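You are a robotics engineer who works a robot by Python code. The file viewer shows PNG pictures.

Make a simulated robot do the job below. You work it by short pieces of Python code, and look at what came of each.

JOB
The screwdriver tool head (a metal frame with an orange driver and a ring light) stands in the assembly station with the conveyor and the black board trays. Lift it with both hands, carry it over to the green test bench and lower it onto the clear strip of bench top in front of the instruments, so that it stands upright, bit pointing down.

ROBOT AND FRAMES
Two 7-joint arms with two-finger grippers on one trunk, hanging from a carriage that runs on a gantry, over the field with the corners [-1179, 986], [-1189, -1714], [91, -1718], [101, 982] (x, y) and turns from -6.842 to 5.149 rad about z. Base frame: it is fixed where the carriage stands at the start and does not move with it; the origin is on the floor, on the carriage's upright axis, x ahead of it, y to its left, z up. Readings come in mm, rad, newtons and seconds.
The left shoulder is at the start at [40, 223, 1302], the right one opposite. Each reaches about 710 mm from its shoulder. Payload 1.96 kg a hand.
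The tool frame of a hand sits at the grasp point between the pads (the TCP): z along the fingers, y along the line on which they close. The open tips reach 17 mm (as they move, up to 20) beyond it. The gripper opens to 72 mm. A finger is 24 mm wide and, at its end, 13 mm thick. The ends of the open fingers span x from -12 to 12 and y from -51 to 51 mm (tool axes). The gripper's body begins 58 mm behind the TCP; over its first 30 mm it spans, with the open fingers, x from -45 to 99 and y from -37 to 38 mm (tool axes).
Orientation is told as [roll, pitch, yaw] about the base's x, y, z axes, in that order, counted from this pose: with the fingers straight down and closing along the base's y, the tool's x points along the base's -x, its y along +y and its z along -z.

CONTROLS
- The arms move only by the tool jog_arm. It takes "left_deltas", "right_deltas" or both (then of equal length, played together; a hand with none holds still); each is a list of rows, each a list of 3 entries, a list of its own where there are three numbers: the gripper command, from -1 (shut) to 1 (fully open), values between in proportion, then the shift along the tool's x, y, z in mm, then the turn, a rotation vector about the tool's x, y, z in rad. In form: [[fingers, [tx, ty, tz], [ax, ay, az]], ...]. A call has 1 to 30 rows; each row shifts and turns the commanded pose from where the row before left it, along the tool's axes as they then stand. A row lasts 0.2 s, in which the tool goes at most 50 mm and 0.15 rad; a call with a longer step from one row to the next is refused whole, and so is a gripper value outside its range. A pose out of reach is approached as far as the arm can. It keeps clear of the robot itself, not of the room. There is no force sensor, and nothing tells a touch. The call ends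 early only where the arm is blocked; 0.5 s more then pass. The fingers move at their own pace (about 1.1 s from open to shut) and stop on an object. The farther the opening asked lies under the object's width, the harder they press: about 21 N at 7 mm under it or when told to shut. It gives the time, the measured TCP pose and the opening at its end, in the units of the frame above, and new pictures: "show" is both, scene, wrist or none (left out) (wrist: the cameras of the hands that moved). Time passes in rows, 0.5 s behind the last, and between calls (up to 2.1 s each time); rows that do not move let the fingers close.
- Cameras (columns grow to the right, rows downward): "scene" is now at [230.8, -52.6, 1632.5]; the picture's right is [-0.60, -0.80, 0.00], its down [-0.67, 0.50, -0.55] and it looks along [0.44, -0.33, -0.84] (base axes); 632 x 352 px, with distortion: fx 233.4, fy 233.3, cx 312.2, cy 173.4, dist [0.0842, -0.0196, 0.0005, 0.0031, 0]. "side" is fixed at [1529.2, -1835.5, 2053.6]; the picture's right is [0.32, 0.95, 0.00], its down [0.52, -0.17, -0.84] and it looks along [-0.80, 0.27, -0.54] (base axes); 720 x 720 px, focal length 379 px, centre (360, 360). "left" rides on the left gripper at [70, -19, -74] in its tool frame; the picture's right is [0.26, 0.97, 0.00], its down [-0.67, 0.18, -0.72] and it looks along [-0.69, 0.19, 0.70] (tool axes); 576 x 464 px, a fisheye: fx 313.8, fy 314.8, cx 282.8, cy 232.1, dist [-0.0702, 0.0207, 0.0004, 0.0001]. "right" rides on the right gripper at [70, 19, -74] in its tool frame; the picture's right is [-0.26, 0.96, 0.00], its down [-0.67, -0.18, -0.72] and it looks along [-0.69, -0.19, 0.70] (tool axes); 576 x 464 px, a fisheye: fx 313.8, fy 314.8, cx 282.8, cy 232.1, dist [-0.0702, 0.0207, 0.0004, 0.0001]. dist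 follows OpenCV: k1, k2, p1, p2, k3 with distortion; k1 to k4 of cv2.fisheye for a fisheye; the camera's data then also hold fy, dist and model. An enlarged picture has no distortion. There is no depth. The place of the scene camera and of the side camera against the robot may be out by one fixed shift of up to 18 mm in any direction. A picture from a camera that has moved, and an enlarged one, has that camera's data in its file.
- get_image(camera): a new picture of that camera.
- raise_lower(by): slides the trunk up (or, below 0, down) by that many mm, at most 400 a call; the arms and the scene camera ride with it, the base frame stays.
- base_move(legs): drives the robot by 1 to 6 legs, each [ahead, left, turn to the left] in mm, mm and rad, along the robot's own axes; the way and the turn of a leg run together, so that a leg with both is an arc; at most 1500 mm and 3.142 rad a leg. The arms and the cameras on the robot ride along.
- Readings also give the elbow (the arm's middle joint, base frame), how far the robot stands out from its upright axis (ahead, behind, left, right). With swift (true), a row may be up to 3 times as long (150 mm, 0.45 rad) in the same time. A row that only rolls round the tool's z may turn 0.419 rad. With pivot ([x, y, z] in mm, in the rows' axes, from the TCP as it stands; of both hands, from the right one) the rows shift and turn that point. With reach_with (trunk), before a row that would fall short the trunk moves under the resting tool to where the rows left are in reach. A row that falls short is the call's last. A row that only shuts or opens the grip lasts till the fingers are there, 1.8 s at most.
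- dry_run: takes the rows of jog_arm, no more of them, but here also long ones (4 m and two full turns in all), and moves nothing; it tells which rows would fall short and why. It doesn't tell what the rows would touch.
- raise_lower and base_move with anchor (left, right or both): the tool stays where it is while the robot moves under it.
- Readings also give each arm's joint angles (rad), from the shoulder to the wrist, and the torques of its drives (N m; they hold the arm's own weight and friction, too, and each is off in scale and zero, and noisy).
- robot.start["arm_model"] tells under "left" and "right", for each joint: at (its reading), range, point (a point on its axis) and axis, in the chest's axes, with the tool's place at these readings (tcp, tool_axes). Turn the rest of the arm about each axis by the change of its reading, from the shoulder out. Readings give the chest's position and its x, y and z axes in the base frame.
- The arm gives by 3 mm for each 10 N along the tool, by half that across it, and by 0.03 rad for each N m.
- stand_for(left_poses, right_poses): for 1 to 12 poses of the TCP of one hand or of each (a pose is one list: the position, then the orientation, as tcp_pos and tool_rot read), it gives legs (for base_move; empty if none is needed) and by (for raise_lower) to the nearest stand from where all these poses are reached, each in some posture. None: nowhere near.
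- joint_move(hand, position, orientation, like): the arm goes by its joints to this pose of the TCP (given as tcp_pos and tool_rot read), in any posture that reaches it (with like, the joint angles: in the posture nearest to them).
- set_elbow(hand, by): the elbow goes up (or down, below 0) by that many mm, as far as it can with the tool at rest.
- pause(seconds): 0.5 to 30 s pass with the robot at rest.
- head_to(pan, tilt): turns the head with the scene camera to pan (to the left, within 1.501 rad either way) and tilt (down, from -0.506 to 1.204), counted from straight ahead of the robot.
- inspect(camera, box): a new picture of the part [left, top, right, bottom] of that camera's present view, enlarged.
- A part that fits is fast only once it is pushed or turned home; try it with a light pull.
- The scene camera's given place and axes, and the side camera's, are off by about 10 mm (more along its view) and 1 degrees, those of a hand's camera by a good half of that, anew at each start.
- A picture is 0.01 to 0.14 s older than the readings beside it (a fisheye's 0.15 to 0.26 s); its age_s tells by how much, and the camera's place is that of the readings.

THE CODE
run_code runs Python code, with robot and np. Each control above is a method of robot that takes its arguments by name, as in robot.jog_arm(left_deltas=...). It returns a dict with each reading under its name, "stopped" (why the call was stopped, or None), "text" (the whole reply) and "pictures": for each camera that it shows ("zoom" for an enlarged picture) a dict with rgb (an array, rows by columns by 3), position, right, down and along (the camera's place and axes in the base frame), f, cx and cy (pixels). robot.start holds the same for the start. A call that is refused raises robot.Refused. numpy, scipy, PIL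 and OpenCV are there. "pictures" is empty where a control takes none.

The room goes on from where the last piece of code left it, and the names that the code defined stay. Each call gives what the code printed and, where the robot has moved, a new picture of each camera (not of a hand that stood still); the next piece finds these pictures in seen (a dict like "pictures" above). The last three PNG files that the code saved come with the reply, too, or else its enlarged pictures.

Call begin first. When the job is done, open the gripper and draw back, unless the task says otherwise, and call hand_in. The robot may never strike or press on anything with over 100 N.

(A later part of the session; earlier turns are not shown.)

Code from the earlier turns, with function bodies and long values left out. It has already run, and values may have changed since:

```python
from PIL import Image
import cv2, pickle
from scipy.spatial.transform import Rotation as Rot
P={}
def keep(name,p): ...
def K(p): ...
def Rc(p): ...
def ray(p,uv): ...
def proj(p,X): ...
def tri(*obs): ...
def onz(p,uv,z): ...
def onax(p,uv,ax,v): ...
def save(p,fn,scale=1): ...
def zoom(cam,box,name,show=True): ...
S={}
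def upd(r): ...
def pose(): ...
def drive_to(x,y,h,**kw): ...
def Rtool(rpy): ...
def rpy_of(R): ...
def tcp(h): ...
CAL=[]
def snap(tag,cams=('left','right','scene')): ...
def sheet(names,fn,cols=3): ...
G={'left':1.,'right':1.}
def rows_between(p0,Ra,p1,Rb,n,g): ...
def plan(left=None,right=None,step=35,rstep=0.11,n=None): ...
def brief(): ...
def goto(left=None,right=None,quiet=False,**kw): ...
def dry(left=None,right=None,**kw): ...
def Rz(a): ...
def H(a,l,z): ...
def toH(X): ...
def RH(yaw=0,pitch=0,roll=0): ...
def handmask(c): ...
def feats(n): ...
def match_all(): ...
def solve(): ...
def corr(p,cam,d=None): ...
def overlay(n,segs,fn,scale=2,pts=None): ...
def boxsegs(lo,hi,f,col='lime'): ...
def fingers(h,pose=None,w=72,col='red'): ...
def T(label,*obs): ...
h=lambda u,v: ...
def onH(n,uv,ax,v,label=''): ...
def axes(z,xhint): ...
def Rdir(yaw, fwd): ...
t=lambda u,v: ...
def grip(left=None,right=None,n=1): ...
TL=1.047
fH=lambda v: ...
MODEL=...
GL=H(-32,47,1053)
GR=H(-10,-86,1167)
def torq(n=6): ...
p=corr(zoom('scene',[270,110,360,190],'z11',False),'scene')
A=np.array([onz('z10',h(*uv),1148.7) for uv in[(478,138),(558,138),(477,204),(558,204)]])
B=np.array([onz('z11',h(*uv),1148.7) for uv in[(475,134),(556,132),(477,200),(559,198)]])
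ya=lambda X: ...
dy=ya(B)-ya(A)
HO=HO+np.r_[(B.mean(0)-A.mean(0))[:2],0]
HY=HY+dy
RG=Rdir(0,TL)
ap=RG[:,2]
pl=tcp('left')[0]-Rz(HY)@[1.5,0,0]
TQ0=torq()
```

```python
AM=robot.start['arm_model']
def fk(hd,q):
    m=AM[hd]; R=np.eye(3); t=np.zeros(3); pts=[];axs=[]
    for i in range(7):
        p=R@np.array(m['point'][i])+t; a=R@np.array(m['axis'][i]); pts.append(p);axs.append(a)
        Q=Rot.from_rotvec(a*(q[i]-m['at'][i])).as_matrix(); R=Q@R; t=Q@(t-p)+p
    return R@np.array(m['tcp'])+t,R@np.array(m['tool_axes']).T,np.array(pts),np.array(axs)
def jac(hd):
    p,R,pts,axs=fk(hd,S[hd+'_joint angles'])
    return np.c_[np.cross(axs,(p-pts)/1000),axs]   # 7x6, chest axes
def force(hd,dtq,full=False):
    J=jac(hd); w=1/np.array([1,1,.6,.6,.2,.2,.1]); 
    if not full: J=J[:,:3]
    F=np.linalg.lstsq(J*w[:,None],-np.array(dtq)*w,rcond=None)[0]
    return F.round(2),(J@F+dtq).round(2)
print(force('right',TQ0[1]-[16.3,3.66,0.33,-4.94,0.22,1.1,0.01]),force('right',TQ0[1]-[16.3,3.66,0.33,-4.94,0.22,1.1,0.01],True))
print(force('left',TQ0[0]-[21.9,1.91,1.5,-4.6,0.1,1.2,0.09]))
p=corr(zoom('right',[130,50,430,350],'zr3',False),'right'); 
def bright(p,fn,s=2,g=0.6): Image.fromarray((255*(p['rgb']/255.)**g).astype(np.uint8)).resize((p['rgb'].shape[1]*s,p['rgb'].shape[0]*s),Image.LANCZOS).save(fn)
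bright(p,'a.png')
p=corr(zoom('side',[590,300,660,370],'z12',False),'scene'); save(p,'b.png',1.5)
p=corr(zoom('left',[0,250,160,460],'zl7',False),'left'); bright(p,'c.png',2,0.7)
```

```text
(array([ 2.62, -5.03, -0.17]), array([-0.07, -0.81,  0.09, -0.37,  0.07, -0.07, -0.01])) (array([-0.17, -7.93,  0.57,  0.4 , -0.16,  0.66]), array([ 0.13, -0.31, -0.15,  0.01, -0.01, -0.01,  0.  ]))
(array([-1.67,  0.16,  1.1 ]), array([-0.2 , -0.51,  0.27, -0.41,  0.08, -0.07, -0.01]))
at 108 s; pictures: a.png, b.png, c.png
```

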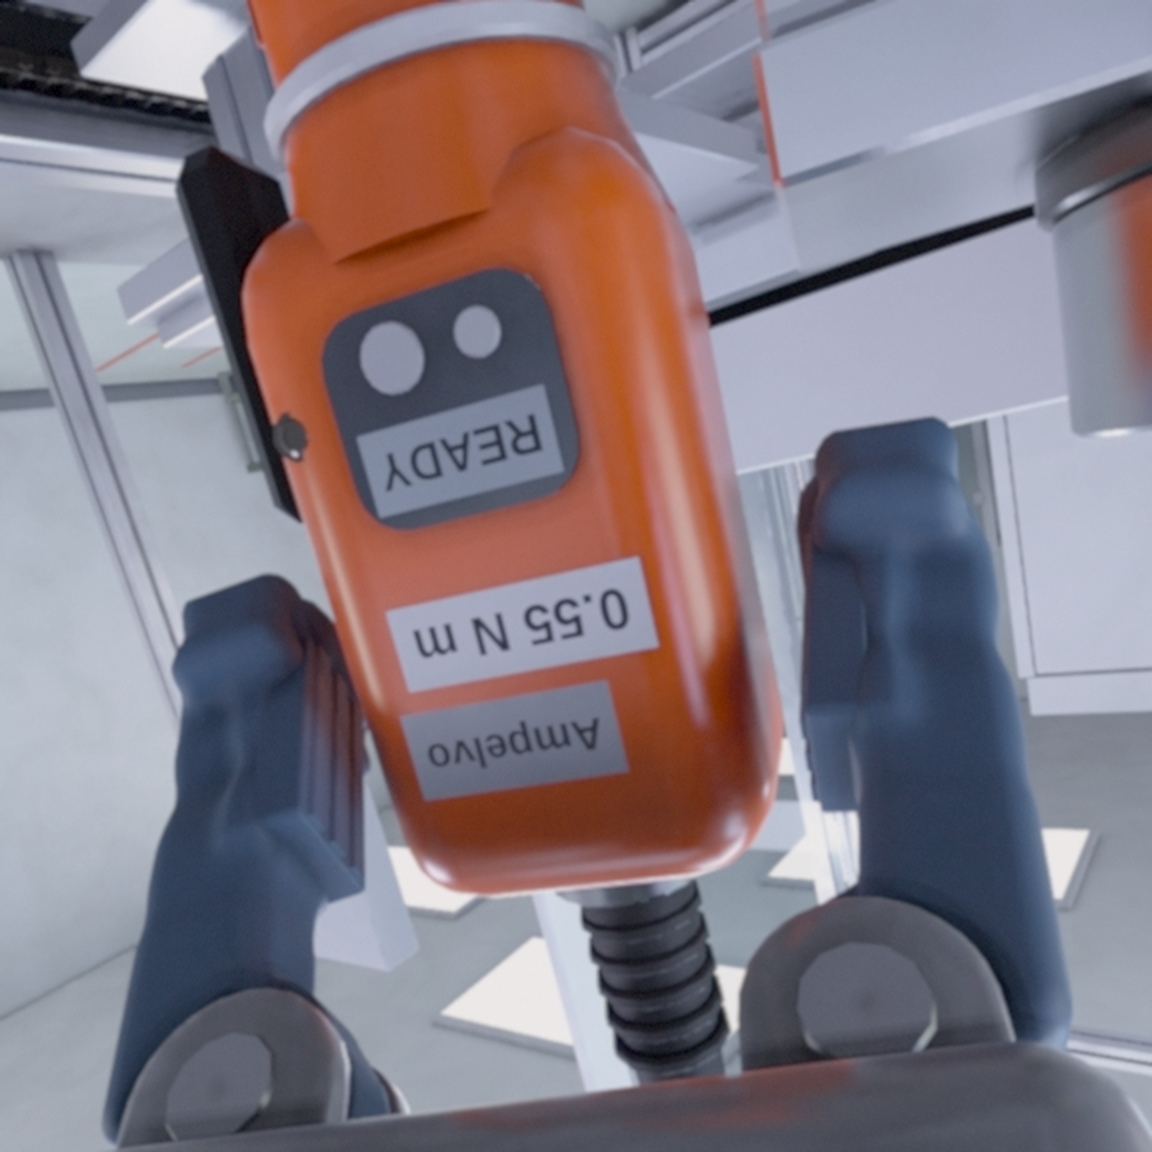

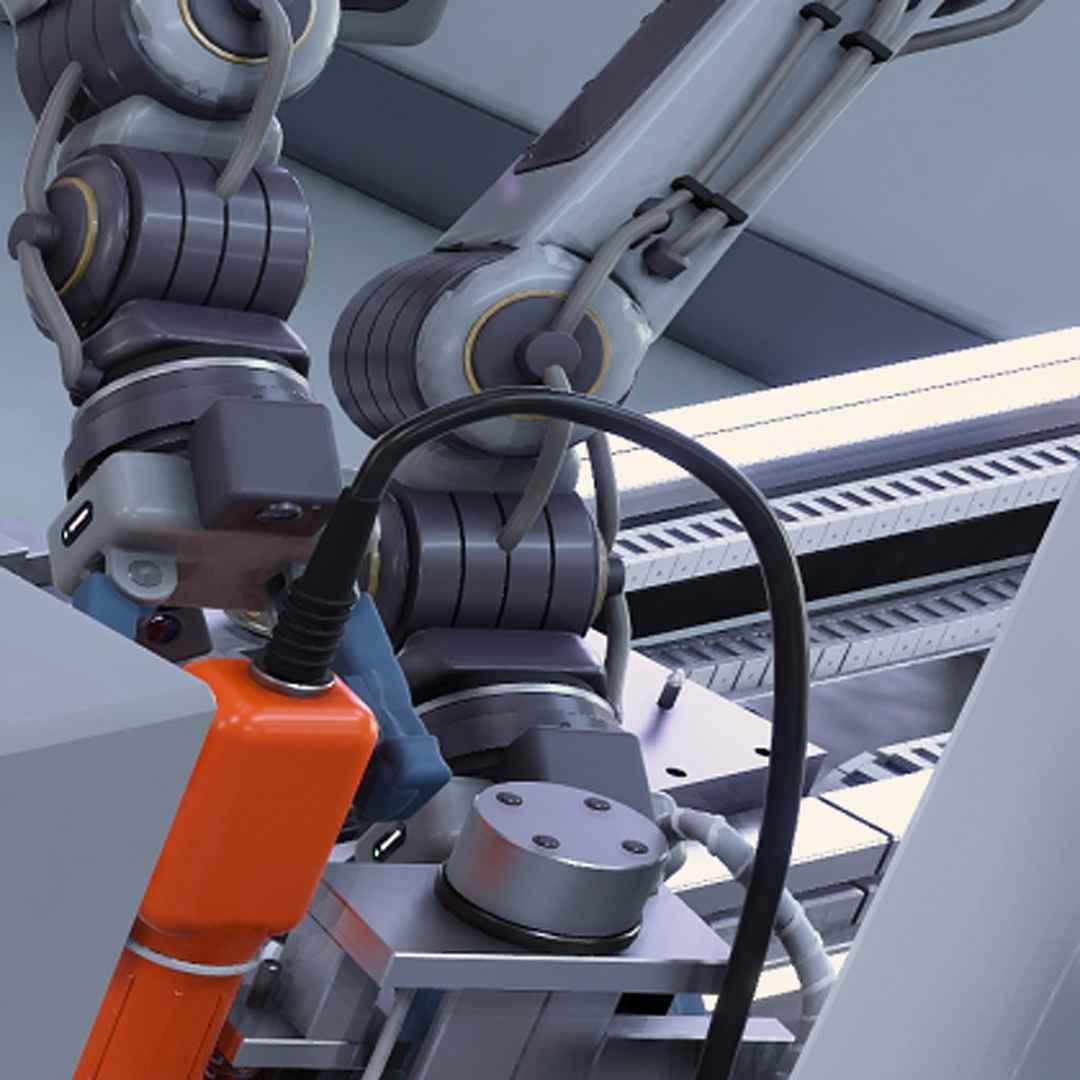

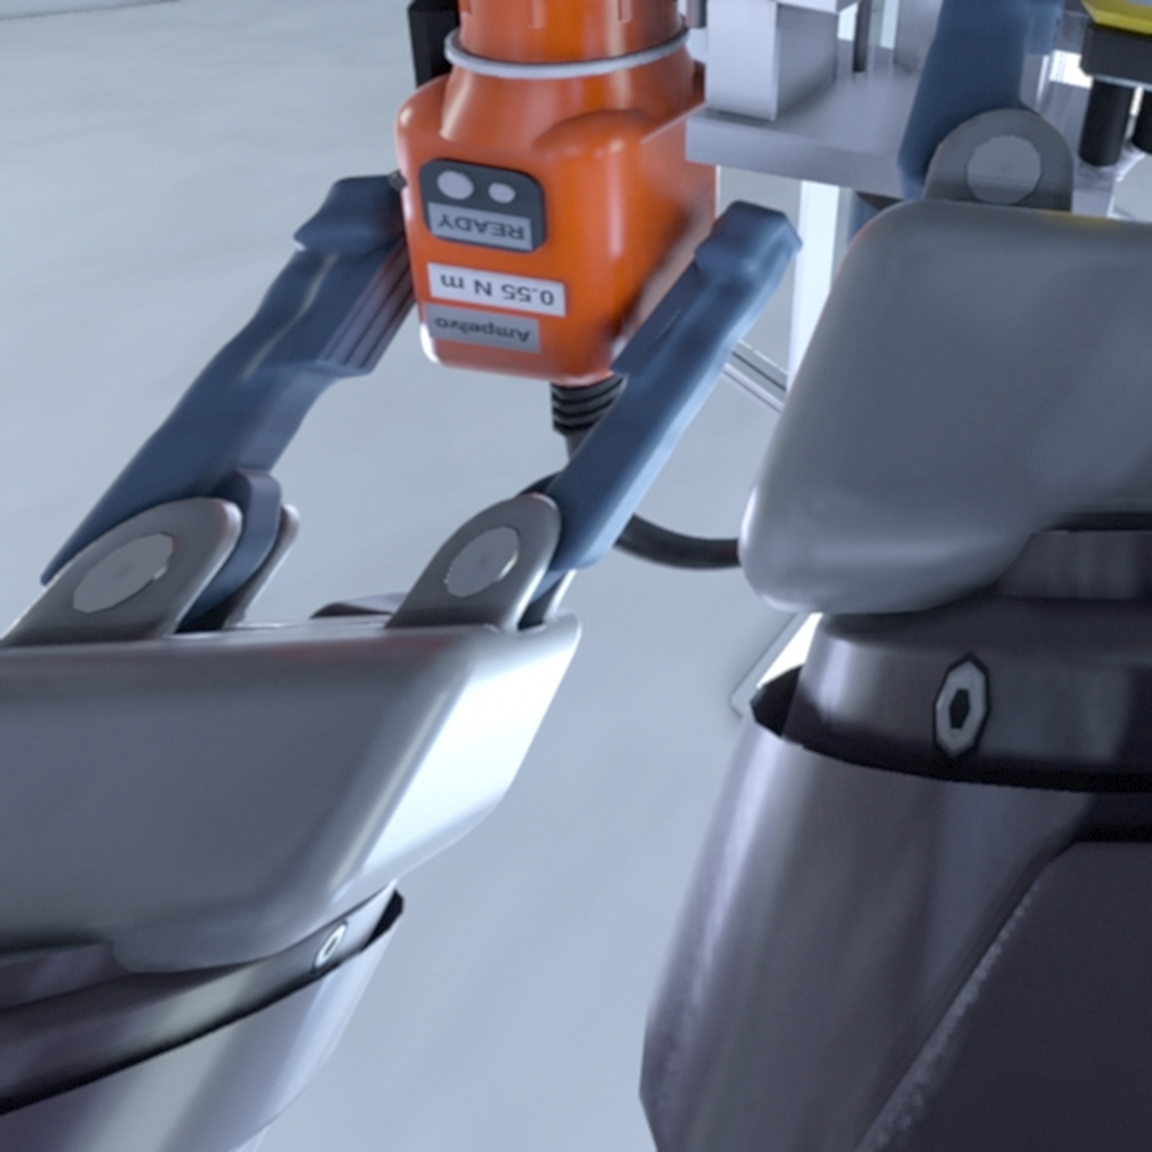

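```python
r=upd(robot.jog_arm(right_deltas=[[0.65,[0,-1,0],[0,0,0]]]*2)); t_=torq(3); print(toH(tcp('right')[0]),force('right',t_[1]-[16.3,3.66,0.33,-4.94,0.22,1.1,0.01]))
FREE=np.array([[21.9,1.91,1.5,-4.6,0.1,1.2,0.09],[16.3,3.66,0.33,-4.94,0.22,1.1,0.01]])
def status(n=3):
    t_=torq(n)
    for i,hd in enumerate(('left','right')):
        p,R=tcp(hd); print(hd,'H',toH(p).round(1),'rot',S[hd+'_tool_rot'],'w',S[hd+'_width'],'F',*force(hd,t_[i]-FREE[i]))
    return t_
for gl,gr in((0.15,0.5),(0.02,0.37),(-0.1,0.25)):
    grip(gl,gr,n=2); status(2)
```

```text
[ -11.454  -86.604 1165.7  ] (array([ 2.26, -2.77, -0.28]), array([ 0.06, -0.76,  0.07, -0.44,  0.06, -0.11,  0.  ]))
widths 41.4 54.4
left H [ -33.8   46.5 1053.8] rot [-0.002, -1.047, -0.486] w 41.4 F [-1.32  0.17  0.95] [-0.16 -0.38  0.27 -0.37  0.07 -0.06  0.02]
right H [ -10.8  -87.3 1167. ] rot [0.003, -1.045, -0.506] w 54.4 F [ 2.53 -4.61  0.72] [-0.1  -0.9   0.13 -0.4   0.08 -0.08  0.02]
widths 37.4 52.0
left H [ -33.9   46.9 1053.7] rot [0.011, -1.047, -0.497] w 37.4 F [-1.81  0.95  1.5 ] [-0.15 -0.45  0.29 -0.43  0.08 -0.08 -0.  ]
right H [ -11.2  -87.4 1167.1] rot [0.008, -1.045, -0.501] w 52.0 F [ 2.61 -5.91 -1.95] [-0.14 -0.99  0.11 -0.32  0.08 -0.05 -0.03]
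widths 36.8 51.6
left H [ -33.9   47.2 1053.6] rot [0.009, -1.047, -0.497] w 36.8 F [-2.4   3.02  1.75] [-0.14 -0.16  0.19 -0.22  0.04 -0.03  0.  ]
right H [ -11.1  -86.9 1167.9] rot [0.007, -1.049, -0.498] w 51.6 F [ 3.35 -5.03 -0.29] [-0.19 -1.21  0.27 -0.59  0.13 -0.11 -0.05]
at 116 s; pictures: scene, right, left, side
```

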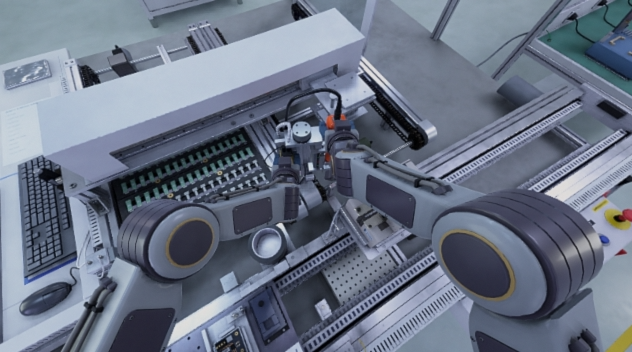

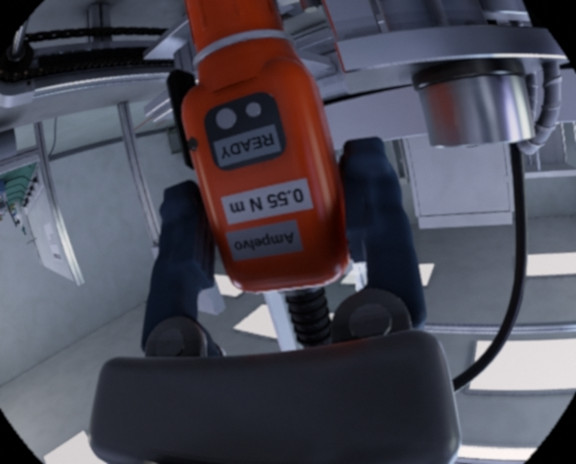

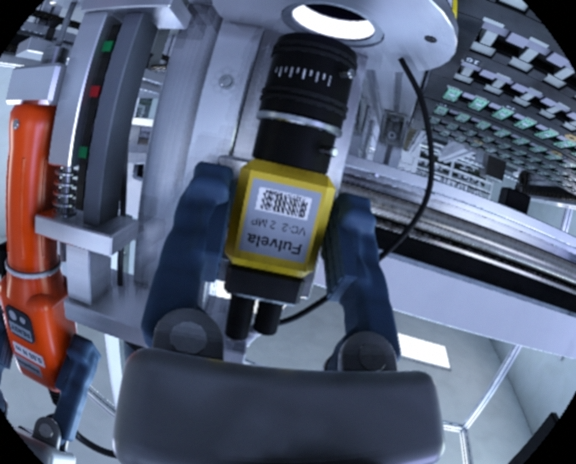

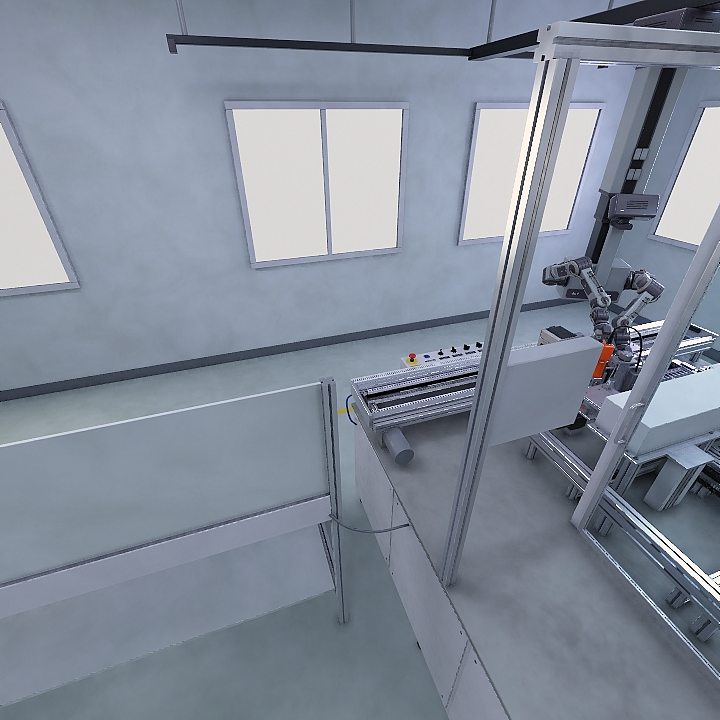

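```python
def regress(hd,q):
    m=AM[hd]; R=np.eye(3); t=np.zeros(3); pts=[];axs=[];Rs=[]
    for i in range(7):
        p=R@np.array(m['point'][i])+t; a=R@np.array(m['axis'][i]); pts.append(p/1000);axs.append(a)
        Q=Rot.from_rotvec(a*(q[i]-m['at'][i])).as_matrix(); R=Q@R; t=Q@(t-p)+p; Rs.append(R)
    Y=np.zeros((7,21)); up=np.array([0,0,9.81])
    for k in range(7):
        for i in range(k+1):
            Y[i,3*k:3*k+3]=np.cross(up,axs[i])@Rs[k]
    return Y
GM={}
for hd in('left','right'):
    D=[(n,P[n]['S']) for n in CAL if n.endswith('_left') and n[:2]!='f3']
    Y=np.array([regress(hd,s[hd+'_joint angles']) for n,s in D]); tq=np.array([s[hd+'_joint torques'] for n,s in D])
    w=1/np.array([.5,.5,.3,.3,.05,.05,.03])
    A_=np.r_[(Y*w[None,:,None]).reshape(-1,21),np.eye(21)*2]; b_=np.r_[(tq*w).ravel(),np.zeros(21)]
    th=np.linalg.lstsq(A_,b_,rcond=None)[0]; GM[hd]=th
    print(hd,'rms',(Y@th-tq).std(0)); print((tq-Y@th)[-6:]); print('now',regress(hd,S[hd+'_joint angles'])@th,S[hd+'_joint torques'])
p=corr(zoom('scene',[250,110,390,260],'z13',False),'scene'); bright(p,'a.png',2,0.8)
p=corr(zoom('left',[0,200,260,464],'zl8',False),'left'); bright(p,'b.png',2,0.8)
```

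```text
left rms [0.653 0.404 0.262 0.277 0.056 0.084 0.031]
[[ 0.204 -0.042 -0.357 -0.072  0.062 -0.112  0.071]
 [-0.62   0.541 -0.057 -0.023 -0.054  0.029  0.076]
 [-0.787  0.315  0.472 -0.72   0.096 -0.004  0.093]
 [-0.666 -0.386  0.044 -0.429 -0.057  0.05   0.012]
 [-0.18   0.648  0.439  0.21  -0.097 -0.036  0.017]
 [ 0.403  0.654  0.155  0.261 -0.035  0.012  0.017]]
now [21.914  1.079  1.118 -5.1    0.112  1.239  0.073] [21.63, 0.72, 2.47, -4.76, -0.55, 1.14, 0.07]
right rms [0.428 0.424 0.171 0.238 0.028 0.054 0.02 ]
[[-0.153  0.489 -0.044 -0.565 -0.     0.04   0.01 ]
 [-0.402  0.681  0.172 -0.222  0.01  -0.093  0.01 ]
 [ 0.605  0.448  0.26   0.139 -0.032 -0.019 -0.03 ]
 [-0.305 -0.603 -0.051  0.209  0.043  0.039 -0.01 ]
 [-0.537  0.354 -0.196  0.406  0.01  -0.017  0.018]
 [-0.338  0.251 -0.312  0.115 -0.036  0.04  -0.002]]
now [17.002  2.865  1.177 -5.12   0.078  1.08   0.012] [15.85, 0.26, 3.12, -4.8, -0.87, 0.84, -0.04]
at 116 s; pictures: a.png, b.png
```

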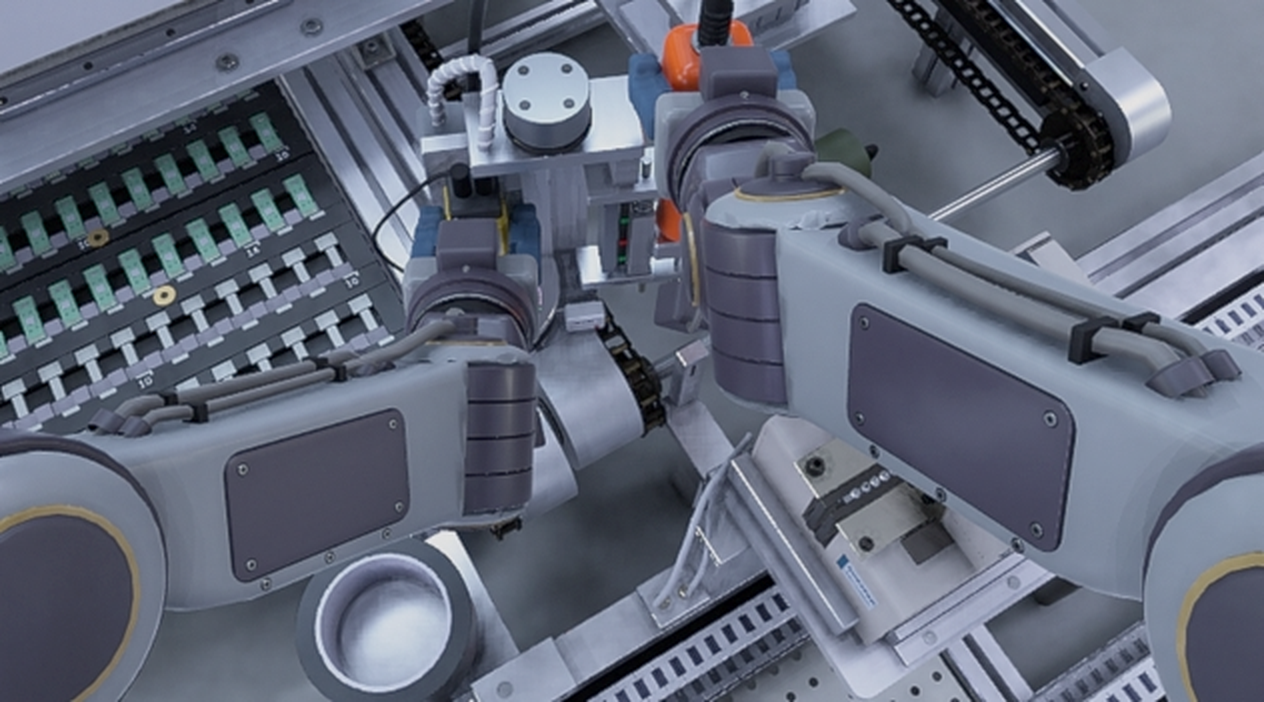

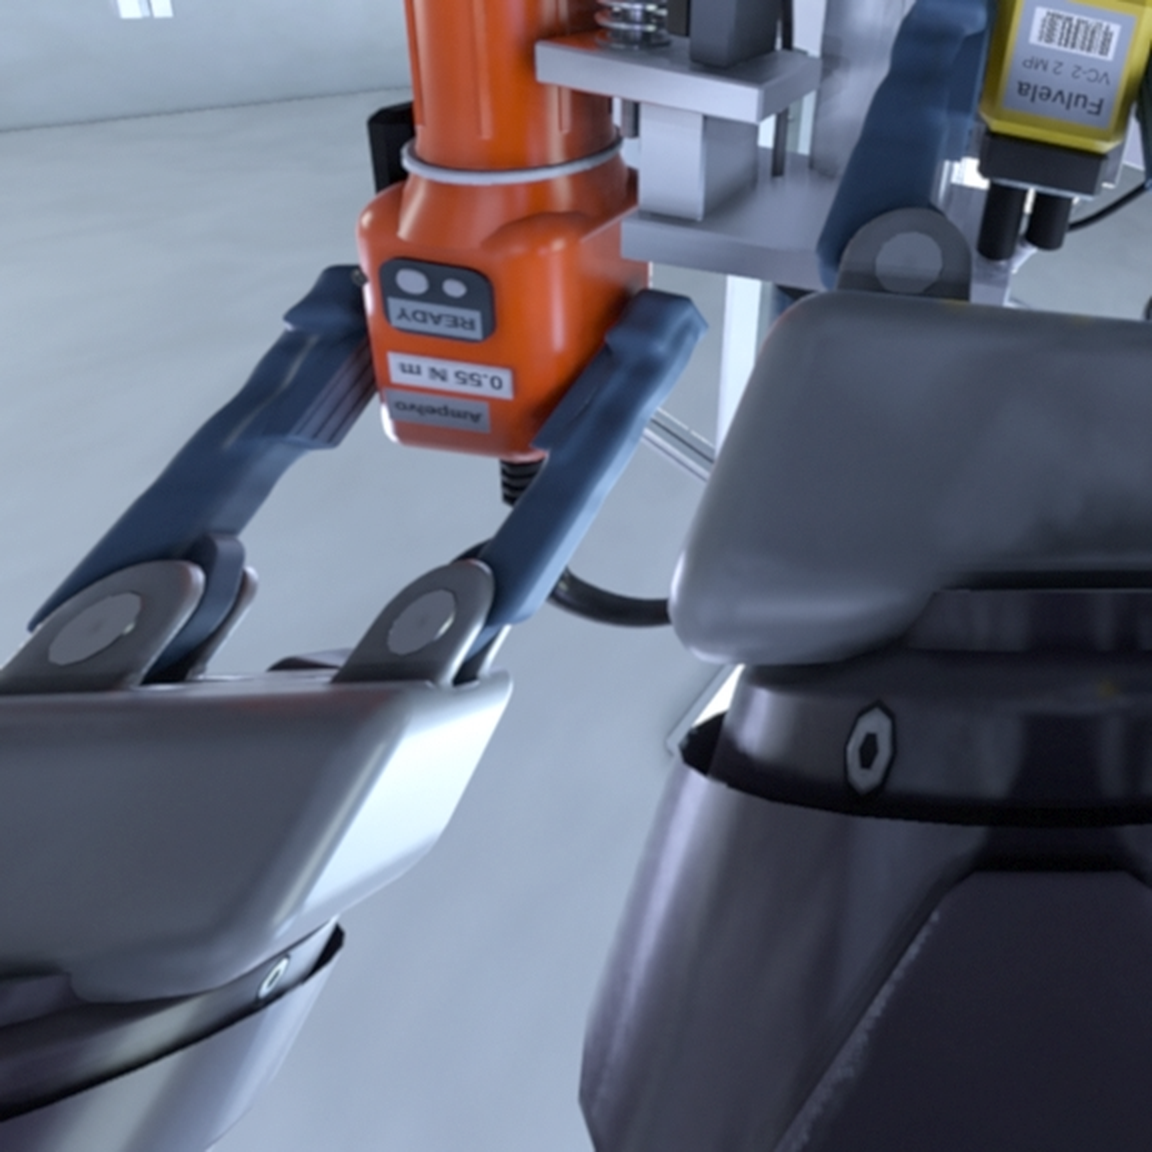

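```python
def status(n=3):
    t_=torq(n); out=[]
    for i,hd in enumerate(('left','right')):
        d=t_[i]-regress(hd,S[hd+'_joint angles'])@GM[hd]; F,res=force(hd,d); out.append(F)
        print(hd,S[hd+'_tcp_pos'],'H',toH(tcp(hd)[0]).round(1),'rot',S[hd+'_tool_rot'],'w',S[hd+'_width'],'F',F,'full',force(hd,d,True)[0],'tq',t_[i].round(1))
    print('sumF',out[0]+out[1],'chest',S['chest position'])
    return out
grip(-1,-1,n=2); status()
snap('g0')
for c in('left','right','scene'): corr(P['g0_'+c],c)
G0={hd:tcp(hd) for hd in('left','right')}; HO0=HO.copy(); HY0=HY
def inhand(hd,ref='g0',cur=None):
    a=cv2.cvtColor(P[ref+'_'+hd]['rgb'],cv2.COLOR_RGB2GRAY); b=cv2.cvtColor(cur if cur is not None else robot.get_image(camera=hd)['pictures'][hd]['rgb'],cv2.COLOR_RGB2GRAY)
    pts={'left':[(284,215),(305,75),(95,90),(40,305)],'right':[(245,130),(262,205),(470,100)]}[hd]; o=[]
    for (u,v) in pts:
        r_=26; tp=a[v-r_:v+r_,u-r_:u+r_]; x0=max(u-r_-40,0);y0=max(v-r_-40,0); m=cv2.matchTemplate(b[y0:v+r_+40,x0:u+r_+40],tp,cv2.TM_CCOEFF_NORMED); _,s,_,l=cv2.minMaxLoc(m); o.append((l[0]+x0-u+r_,l[1]+y0-v+r_,round(s,2)))
    print(hd,'px shifts',o)
for k in range(2):
    upd(robot.raise_lower(by=6)); status(); inhand('left'); inhand('right')
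```

```text
widths 36.8 51.6
left [519.9, -175.9, 1053.6] H [ -33.9   47.2 1053.6] rot [0.009, -1.047, -0.497] w 36.8 F [-0.44  3.3   1.54] full [ 0.57  1.91 -0.02  0.23 -0.2   0.29] tq [21.1  0.8  2.7 -4.6 -0.6  1.1  0.1]
right [476.3, -304.7, 1167.9] H [ -11.1  -86.9 1167.9] rot [0.01, -1.047, -0.5] w 51.6 F [-0.4  -4.44  1.86] full [-1.82 -6.29  2.75  0.31  0.04  0.37] tq [15.9  0.3  3.  -4.8 -0.9  0.9 -0.1]
sumF [-0.84 -1.14  3.4 ] chest [0.2, 59.8, 1301.4]
left [518.7, -174.0, 1054.8] H [ -35.9   48.3 1054.8] rot [0.001, -1.035, -0.49] w 36.8 F [  0.03   2.72 -14.09] full [ -0.11   2.28 -14.64  -0.    -0.12   0.25] tq [29.5  0.5  3.3 -8.4 -0.4  3.3 -0.1]
right [477.7, -303.2, 1168.6] H [ -10.6  -84.9 1168.6] rot [-0.003, -1.039, -0.489] w 51.0 F [ 0.22 -2.47 -7.36] full [ 2.44 -1.28 -6.71 -0.2   0.42 -0.2 ] tq [20.9  2.4  2.3 -7.1 -0.4  2.3  0.1]
sumF [  0.25   0.25 -21.45] chest [-1.2, 59.4, 1306.4]
left px shifts [(0, 0, 0.95), (0, -1, 0.96), (-1, -2, 1.0), (0, 1, 0.98)]
right px shifts [(-1, 0, 0.98), (0, 0, 0.99), (-2, -1, 0.98)]
left [519.6, -173.1, 1063.8] H [ -35.5   49.5 1063.8] rot [0.006, -1.035, -0.497] w 36.3 F [ -2.07   1.62 -21.94] full [ -1.22   0.   -23.98   0.24  -0.31   0.41] tq [ 34.7   1.7   3.3 -11.   -0.1   4.6   0.1]
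right [476.3, -304.7, 1176.4] H [ -11.1  -86.9 1176.4] rot [0.012, -1.043, -0.511] w 51.0 F [ 2.54 -1.32 -4.84] full [ 3.12 -1.42 -3.74  0.19  0.35 -0.15] tq [19.1  2.   2.  -5.8 -0.2  1.7 -0.2]
sumF [  0.47   0.3  -26.78] chest [-2.2, 59.3, 1309.8]
left px shifts [(1, -1, 0.83), (1, -1, 0.97), (-2, -5, 0.99), (0, 0, 0.97)]
right px shifts [(-1, 0, 0.98), (0, 0, 0.99), (-2, -3, 0.96)]
at 123 s; pictures: scene, right, left, side
```

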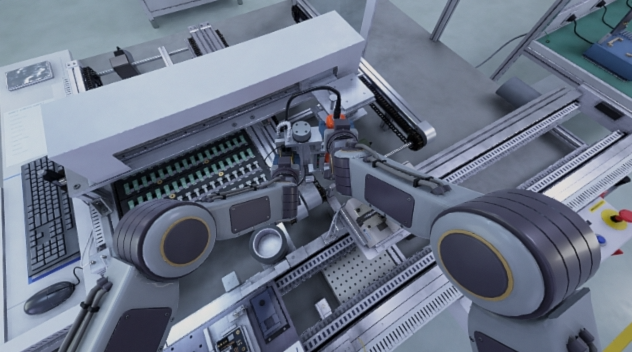

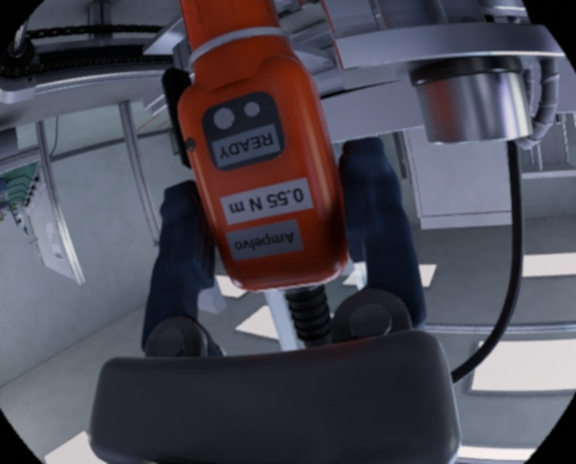

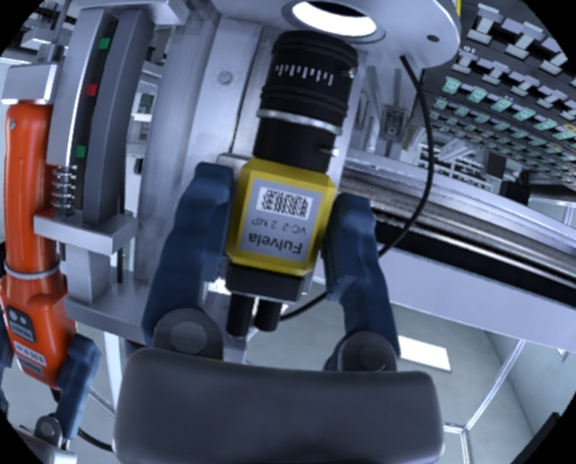

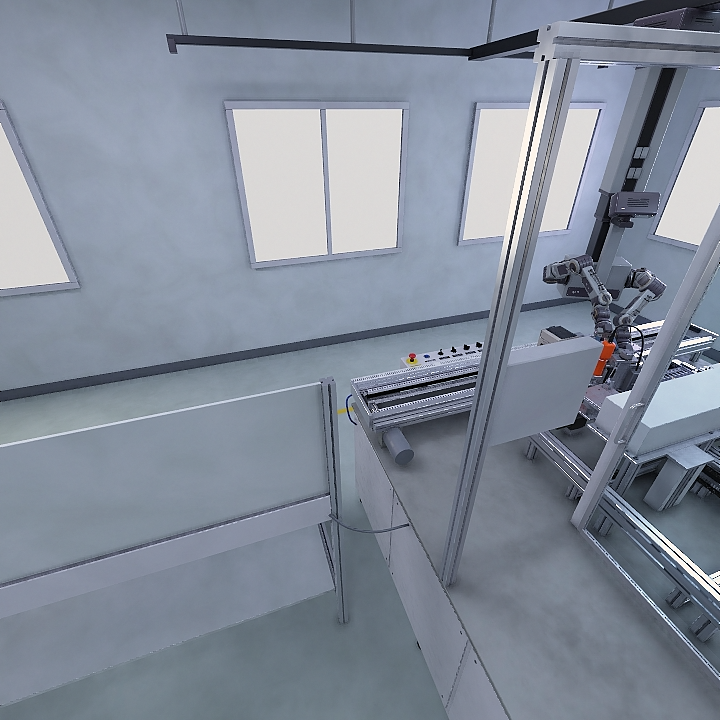

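```python
def nudge(left=None,right=None,n=2,rot=None):
    a={}
    for hd,d in(('left',left),('right',right)):
        if d is None: continue
        p,R=tcp(hd); rv=np.zeros(3) if rot is None else R.T@np.array(rot)/n
        rows=[]
        for i in range(n):
            rows.append([G[hd],(R.T@np.array(d,float)/n).tolist(),rv.tolist()]); R=R@Rot.from_rotvec(rv).as_matrix()
        a[hd+'_deltas']=rows
    return upd(robot.jog_arm(**a))
nudge(right=[0,0,1.5]); status(); inhand('left'); inhand('right')
upd(robot.pause(seconds=6)); status(); inhand('left'); inhand('right')
```

```text
left [519.0, -174.0, 1064.7] H [ -35.6   48.4 1064.7] rot [0.008, -1.04, -0.496] w 36.3 F [ -3.1    1.   -19.65] full [ -3.62   1.27 -20.63  -0.05  -0.28  -0.03] tq [ 33.5   1.8   3.  -11.    0.1   4.3   0. ]
right [476.1, -303.4, 1178.2] H [ -11.9  -85.8 1178.2] rot [0.006, -1.045, -0.507] w 51.0 F [ 2.99 -1.05 -6.02] full [ 4.02 -0.11 -5.73  0.03  0.21 -0.37] tq [20.   2.2  1.8 -6.1 -0.1  1.8 -0.2]
sumF [ -0.11  -0.05 -25.67] chest [-2.2, 59.3, 1309.8]
left px shifts [(1, -1, 0.85), (1, -1, 0.97), (-2, -7, 0.99), (0, 0, 0.97)]
right px shifts [(-1, 0, 0.98), (0, 0, 0.99), (-2, -3, 0.95)]
left [519.1, -174.0, 1064.8] H [ -35.5   48.5 1064.8] rot [0.005, -1.039, -0.497] w 36.3 F [ -2.35   0.98 -20.11] full [ -1.58  -0.56 -22.04   0.21  -0.3    0.41] tq [ 33.8   1.8   2.8 -10.7   0.    4.4   0. ]
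right [476.0, -303.4, 1178.1] H [ -12.   -85.9 1178.1] rot [0.006, -1.044, -0.508] w 51.0 F [ 2.59 -1.26 -5.58] full [ 3.65 -0.14 -5.43  0.02  0.19 -0.44] tq [19.9  2.2  1.8 -6.1 -0.2  1.8 -0.2]
sumF [  0.24  -0.28 -25.69] chest [-2.2, 59.3, 1309.8]
left px shifts [(1, -1, 0.93), (1, -1, 0.93), (-3, -7, 0.99), (0, 0, 0.95)]
right px shifts [(-1, 0, 0.98), (0, 0, 0.99), (-3, -3, 0.93)]
at 133 s; pictures: scene, side
```

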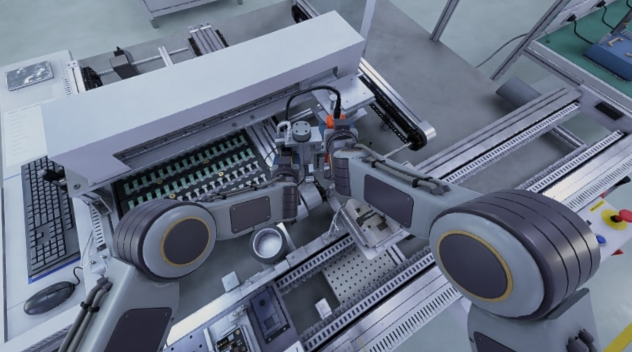

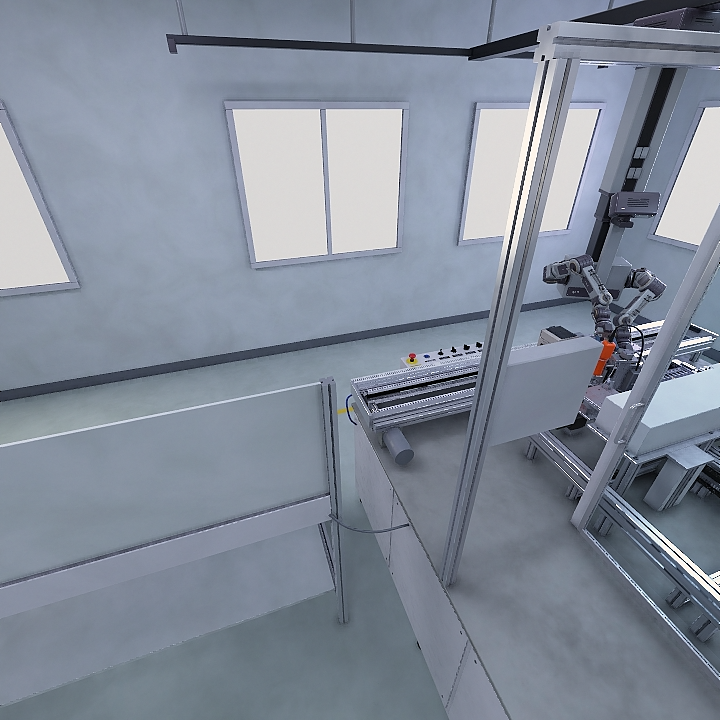

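```python
nudge(right=Rz(HY)@[0,-1.2,1.0]); status(2)
r=upd(robot.raise_lower(by=45)); F=status(2); inhand('left'); inhand('right')
if not r['stopped'] and -32<(F[0]+F[1])[2]<-20:
    print(S['trunk travel left (down, up)'])
    r=upd(robot.raise_lower(by=min(160,S['trunk travel left (down, up)'][1]-3))); status(2); inhand('left'); inhand('right')
p=corr(zoom('side',[560,250,690,400],'z14',False),'scene'); save(p,'a.png',1.5)
```

```text
left [519.3, -174.0, 1064.1] H [ -35.3   48.6 1064.1] rot [0.003, -1.043, -0.493] w 36.3 F [ -1.83  -0.6  -17.27] full [ -2.65  -0.08 -17.81  -0.12  -0.22  -0.03] tq [ 31.8   2.2   2.3 -10.1   0.4   3.9  -0. ]
right [475.9, -303.8, 1178.9] H [ -11.9  -86.3 1178.9] rot [0.001, -1.043, -0.506] w 51.0 F [ 1.54 -0.19 -7.55] full [ 3.44  1.66 -7.58 -0.12  0.24 -0.57] tq [21.1  3.3  1.3 -6.9  0.1  2.2 -0.2]
sumF [ -0.29  -0.79 -24.82] chest [-2.2, 59.3, 1309.8]
left [518.0, -174.3, 1110.7] H [ -36.3   47.7 1110.7] rot [0.004, -1.042, -0.492] w 36.3 F [  0.19  -2.69 -15.72] full [ -1.46  -0.76 -15.58  -0.3   -0.2   -0.44] tq [30.2  2.8  1.8 -9.4  0.9  3.5  0. ]
right [476.5, -304.9, 1224.5] H [ -10.8  -86.9 1224.5] rot [-0.006, -1.046, -0.504] w 51.0 F [ 2.19  0.71 -9.97] full [  4.29   2.67 -10.11  -0.2    0.23  -0.52] tq [22.4  3.7  0.9 -7.5  0.4  2.4 -0.1]
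sumF [  2.38  -1.98 -25.69] chest [-0.9, 60.5, 1355.4]
left px shifts [(1, -1, 0.94), (1, -2, 0.96), (-2, -18, 0.97), (0, 1, 0.92)]
right px shifts [(-1, 0, 0.96), (0, 0, 0.98), (-4, -3, 0.89)]
[-681.0, 159.0]
left [517.7, -174.3, 1264.7] H [ -36.6   47.6 1264.7] rot [0.002, -1.042, -0.49] w 36.3 F [ -2.47  -2.52 -14.02] full [ -4.11  -0.99 -14.68  -0.27  -0.37  -0.29] tq [30.4  2.8  1.3 -9.8  0.8  3.4 -0. ]
right [475.6, -303.0, 1380.1] H [ -12.5  -85.7 1380.1] rot [-0.004, -1.047, -0.504] w 50.7 F [  4.11   0.78 -11.1 ] full [  7.41   4.76 -12.26  -0.4    0.15  -1.1 ] tq [23.1  3.9  1.  -7.2  0.3  2.4 -0.2]
sumF [  1.64  -1.74 -25.12] chest [-0.4, 60.9, 1514.2]
left px shifts [(1, -1, 0.87), (2, -3, 0.92), (-3, -19, 0.94), (0, 2, 0.9)]
right px shifts [(-2, 0, 0.95), (0, 0, 0.97), (28, -5, 0.78)]
at 140 s; pictures: scene, right, left, side, a.png
```

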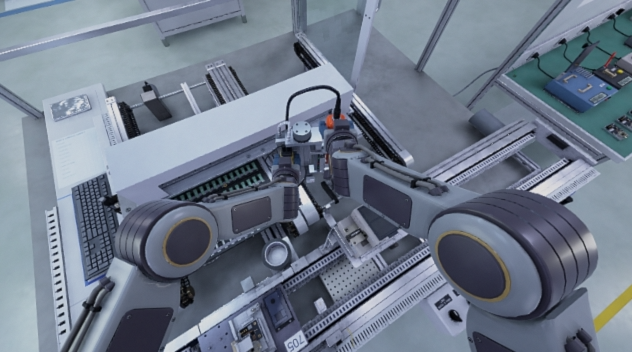

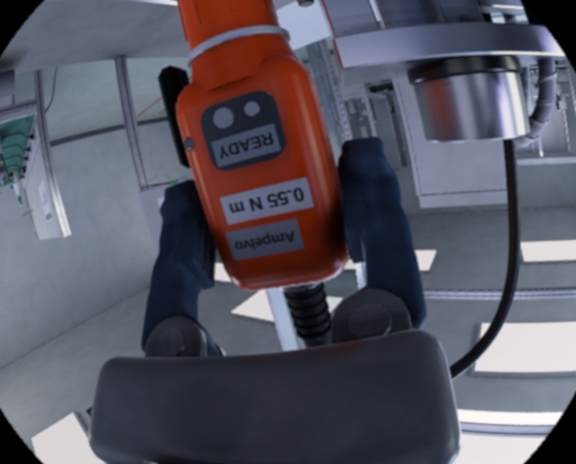

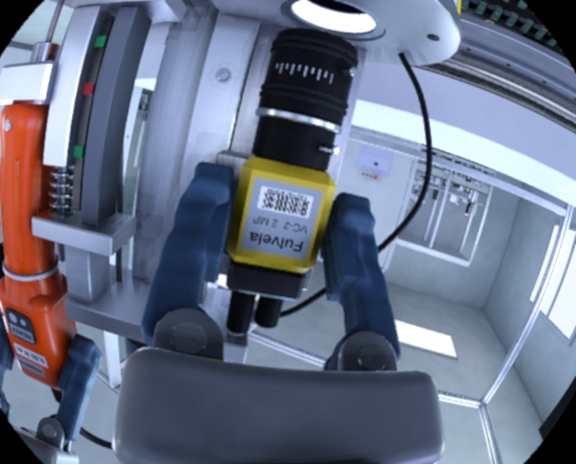

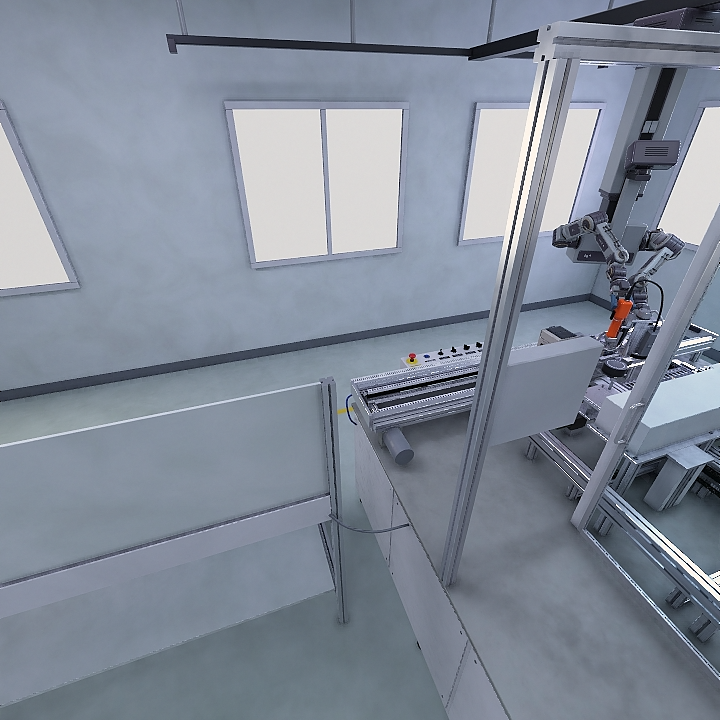

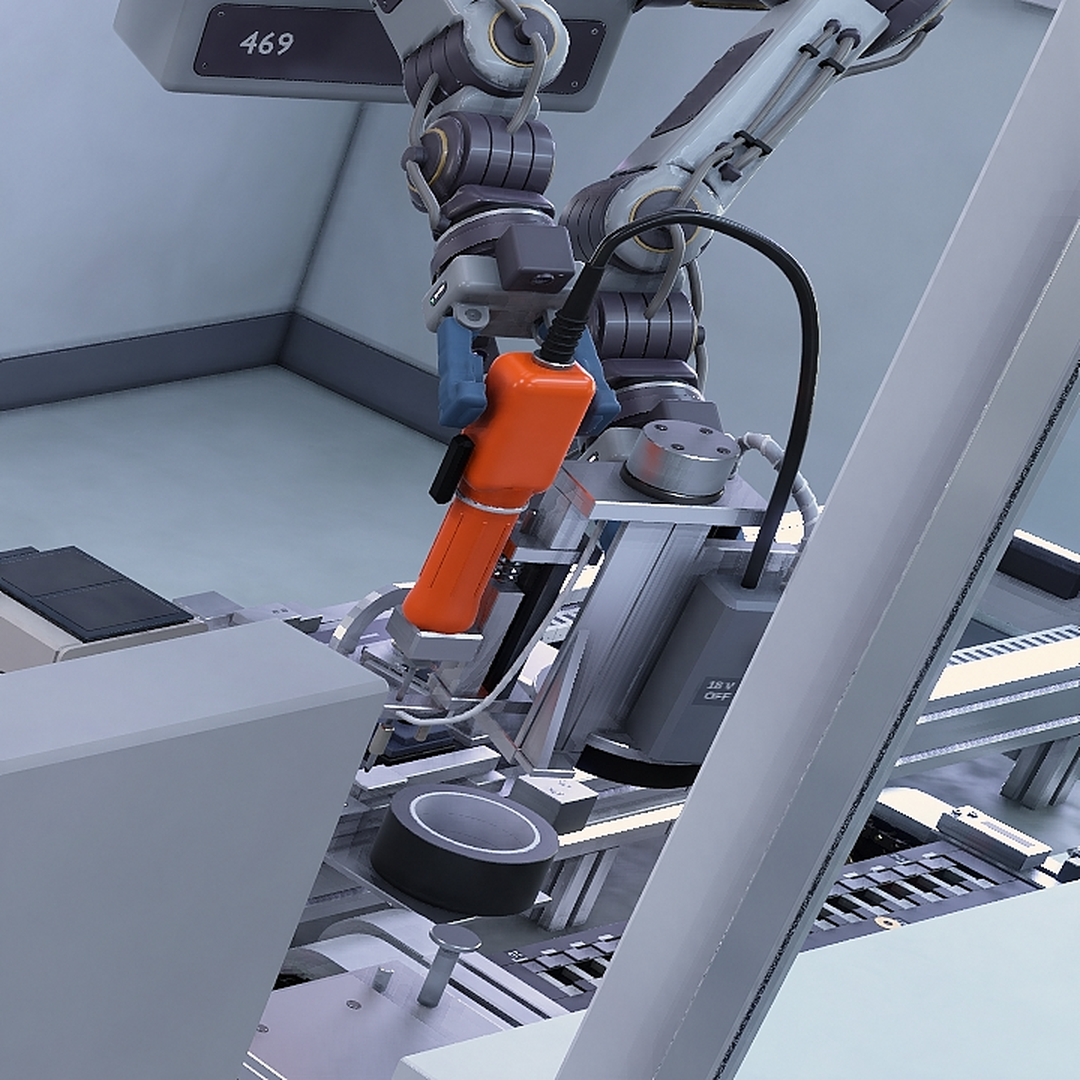

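```python
snap('g1')
for c in('left','right','scene'): corr(P['g1_'+c],c)
x,y,hh=pose()
r=drive_to(x-30,y-200,hh); status(2); inhand('left','g1'); inhand('right','g1')
```

```text
base [-31.2, -138.2, -0.524] t 142.3
left [487.4, -371.9, 1266.0] H [  30.6 -140.7 1266. ] rot [-0.003, -1.035, -0.487] w 36.3 F [ -2.65  -0.86 -16.4 ] full [ -3.26  -0.44 -16.62  -0.1   -0.13  -0.03] tq [ 31.4   2.3   1.9 -10.1   0.4   3.8   0. ]
right [447.1, -503.0, 1379.6] H [  57.4 -275.2 1379.6] rot [-0.004, -1.042, -0.512] w 50.7 F [ 1.55 -0.49 -7.68] full [ 2.81  0.32 -7.22 -0.02  0.27 -0.27] tq [21.1  2.7  1.3 -7.   0.1  2.2 -0.1]
sumF [ -1.1   -1.35 -24.08] chest [-31.0, -138.2, 1514.8]
left px shifts [(0, 1, 0.86), (1, 0, 0.97), (-1, -3, 1.0), (0, -1, 0.96)]
right px shifts [(-1, 0, 0.99), (0, 0, 0.99), (0, -2, 0.94)]
at 143 s; pictures: scene, right, left, side
```

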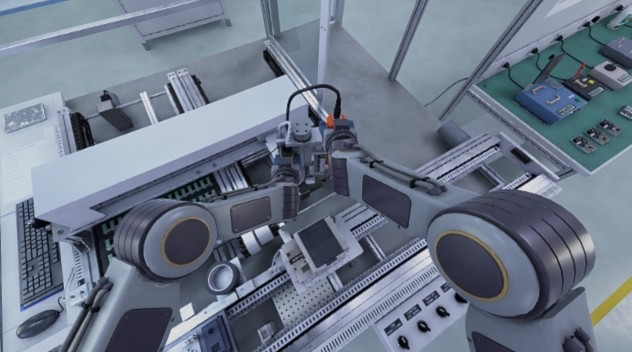

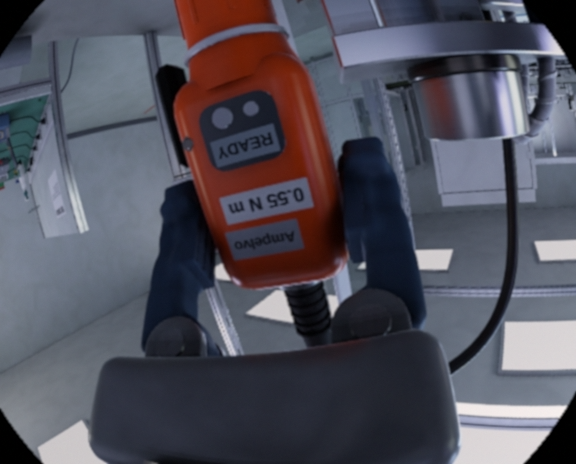

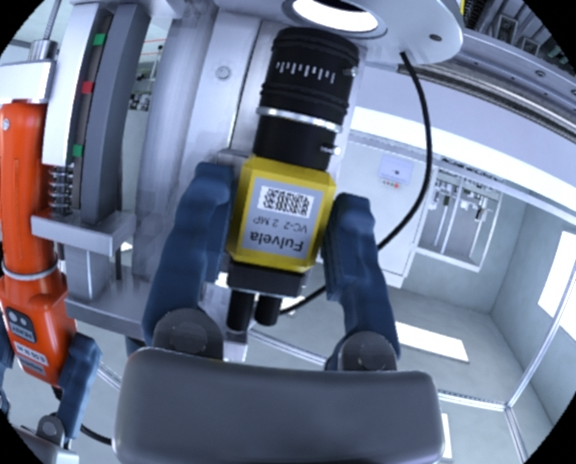

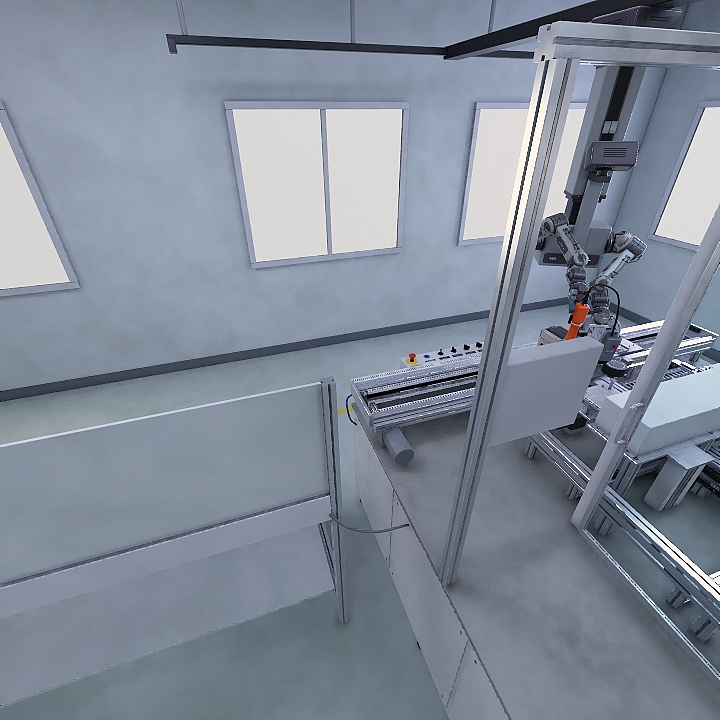

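```python
r=drive_to(-30,-680,pose()[2]); inhand('left','g1'); inhand('right','g1')
if not r['stopped']:
    r=drive_to(pose()[0],pose()[1],-1.594); status(2); inhand('left','g1'); inhand('right','g1')
p=corr(zoom('side',[290,190,470,370],'z15',False),'scene'); save(p,'a.png',1.5)
```

```text
base [-33.9, -678.6, -0.53] t 146.5
left px shifts [(0, 0, 0.8), (1, 0, 0.95), (-2, 0, 0.99), (0, -1, 0.92)]
right px shifts [(-1, 0, 0.97), (0, 0, 0.98), (-12, 0, 0.72)]
base [-33.3, -680.1, -1.603] t 149.5
left [3.0, -1244.7, 1266.2] H [   19.  -1138.9  1266.2] rot [-0.012, -1.021, -1.564] w 36.1 F [ -1.99  -1.33 -16.96] full [ -4.89   2.97 -14.96  -0.62  -0.01  -1.1 ] tq [ 31.    2.    2.3 -10.4   0.6   3.8   0.1]
right [-130.1, -1274.0, 1379.6] H [  -84.2 -1227.9  1379.6] rot [-0.007, -1.043, -1.602] w 50.7 F [ 2.65 -0.06 -8.33] full [ 2.76 -0.39 -7.8   0.05  0.14  0.09] tq [21.3  2.8  1.4 -7.2  0.3  2.1  0. ]
sumF [  0.66  -1.39 -25.29] chest [-35.7, -678.3, 1514.3]
left px shifts [(1, -1, 0.87), (3, -1, 0.92), (-3, -5, 0.97), (0, -3, 0.8)]
right px shifts [(-2, 1, 0.82), (-1, 1, 0.98), (-4, -3, 0.7)]
at 150 s; pictures: scene, right, left, side, a.png
```

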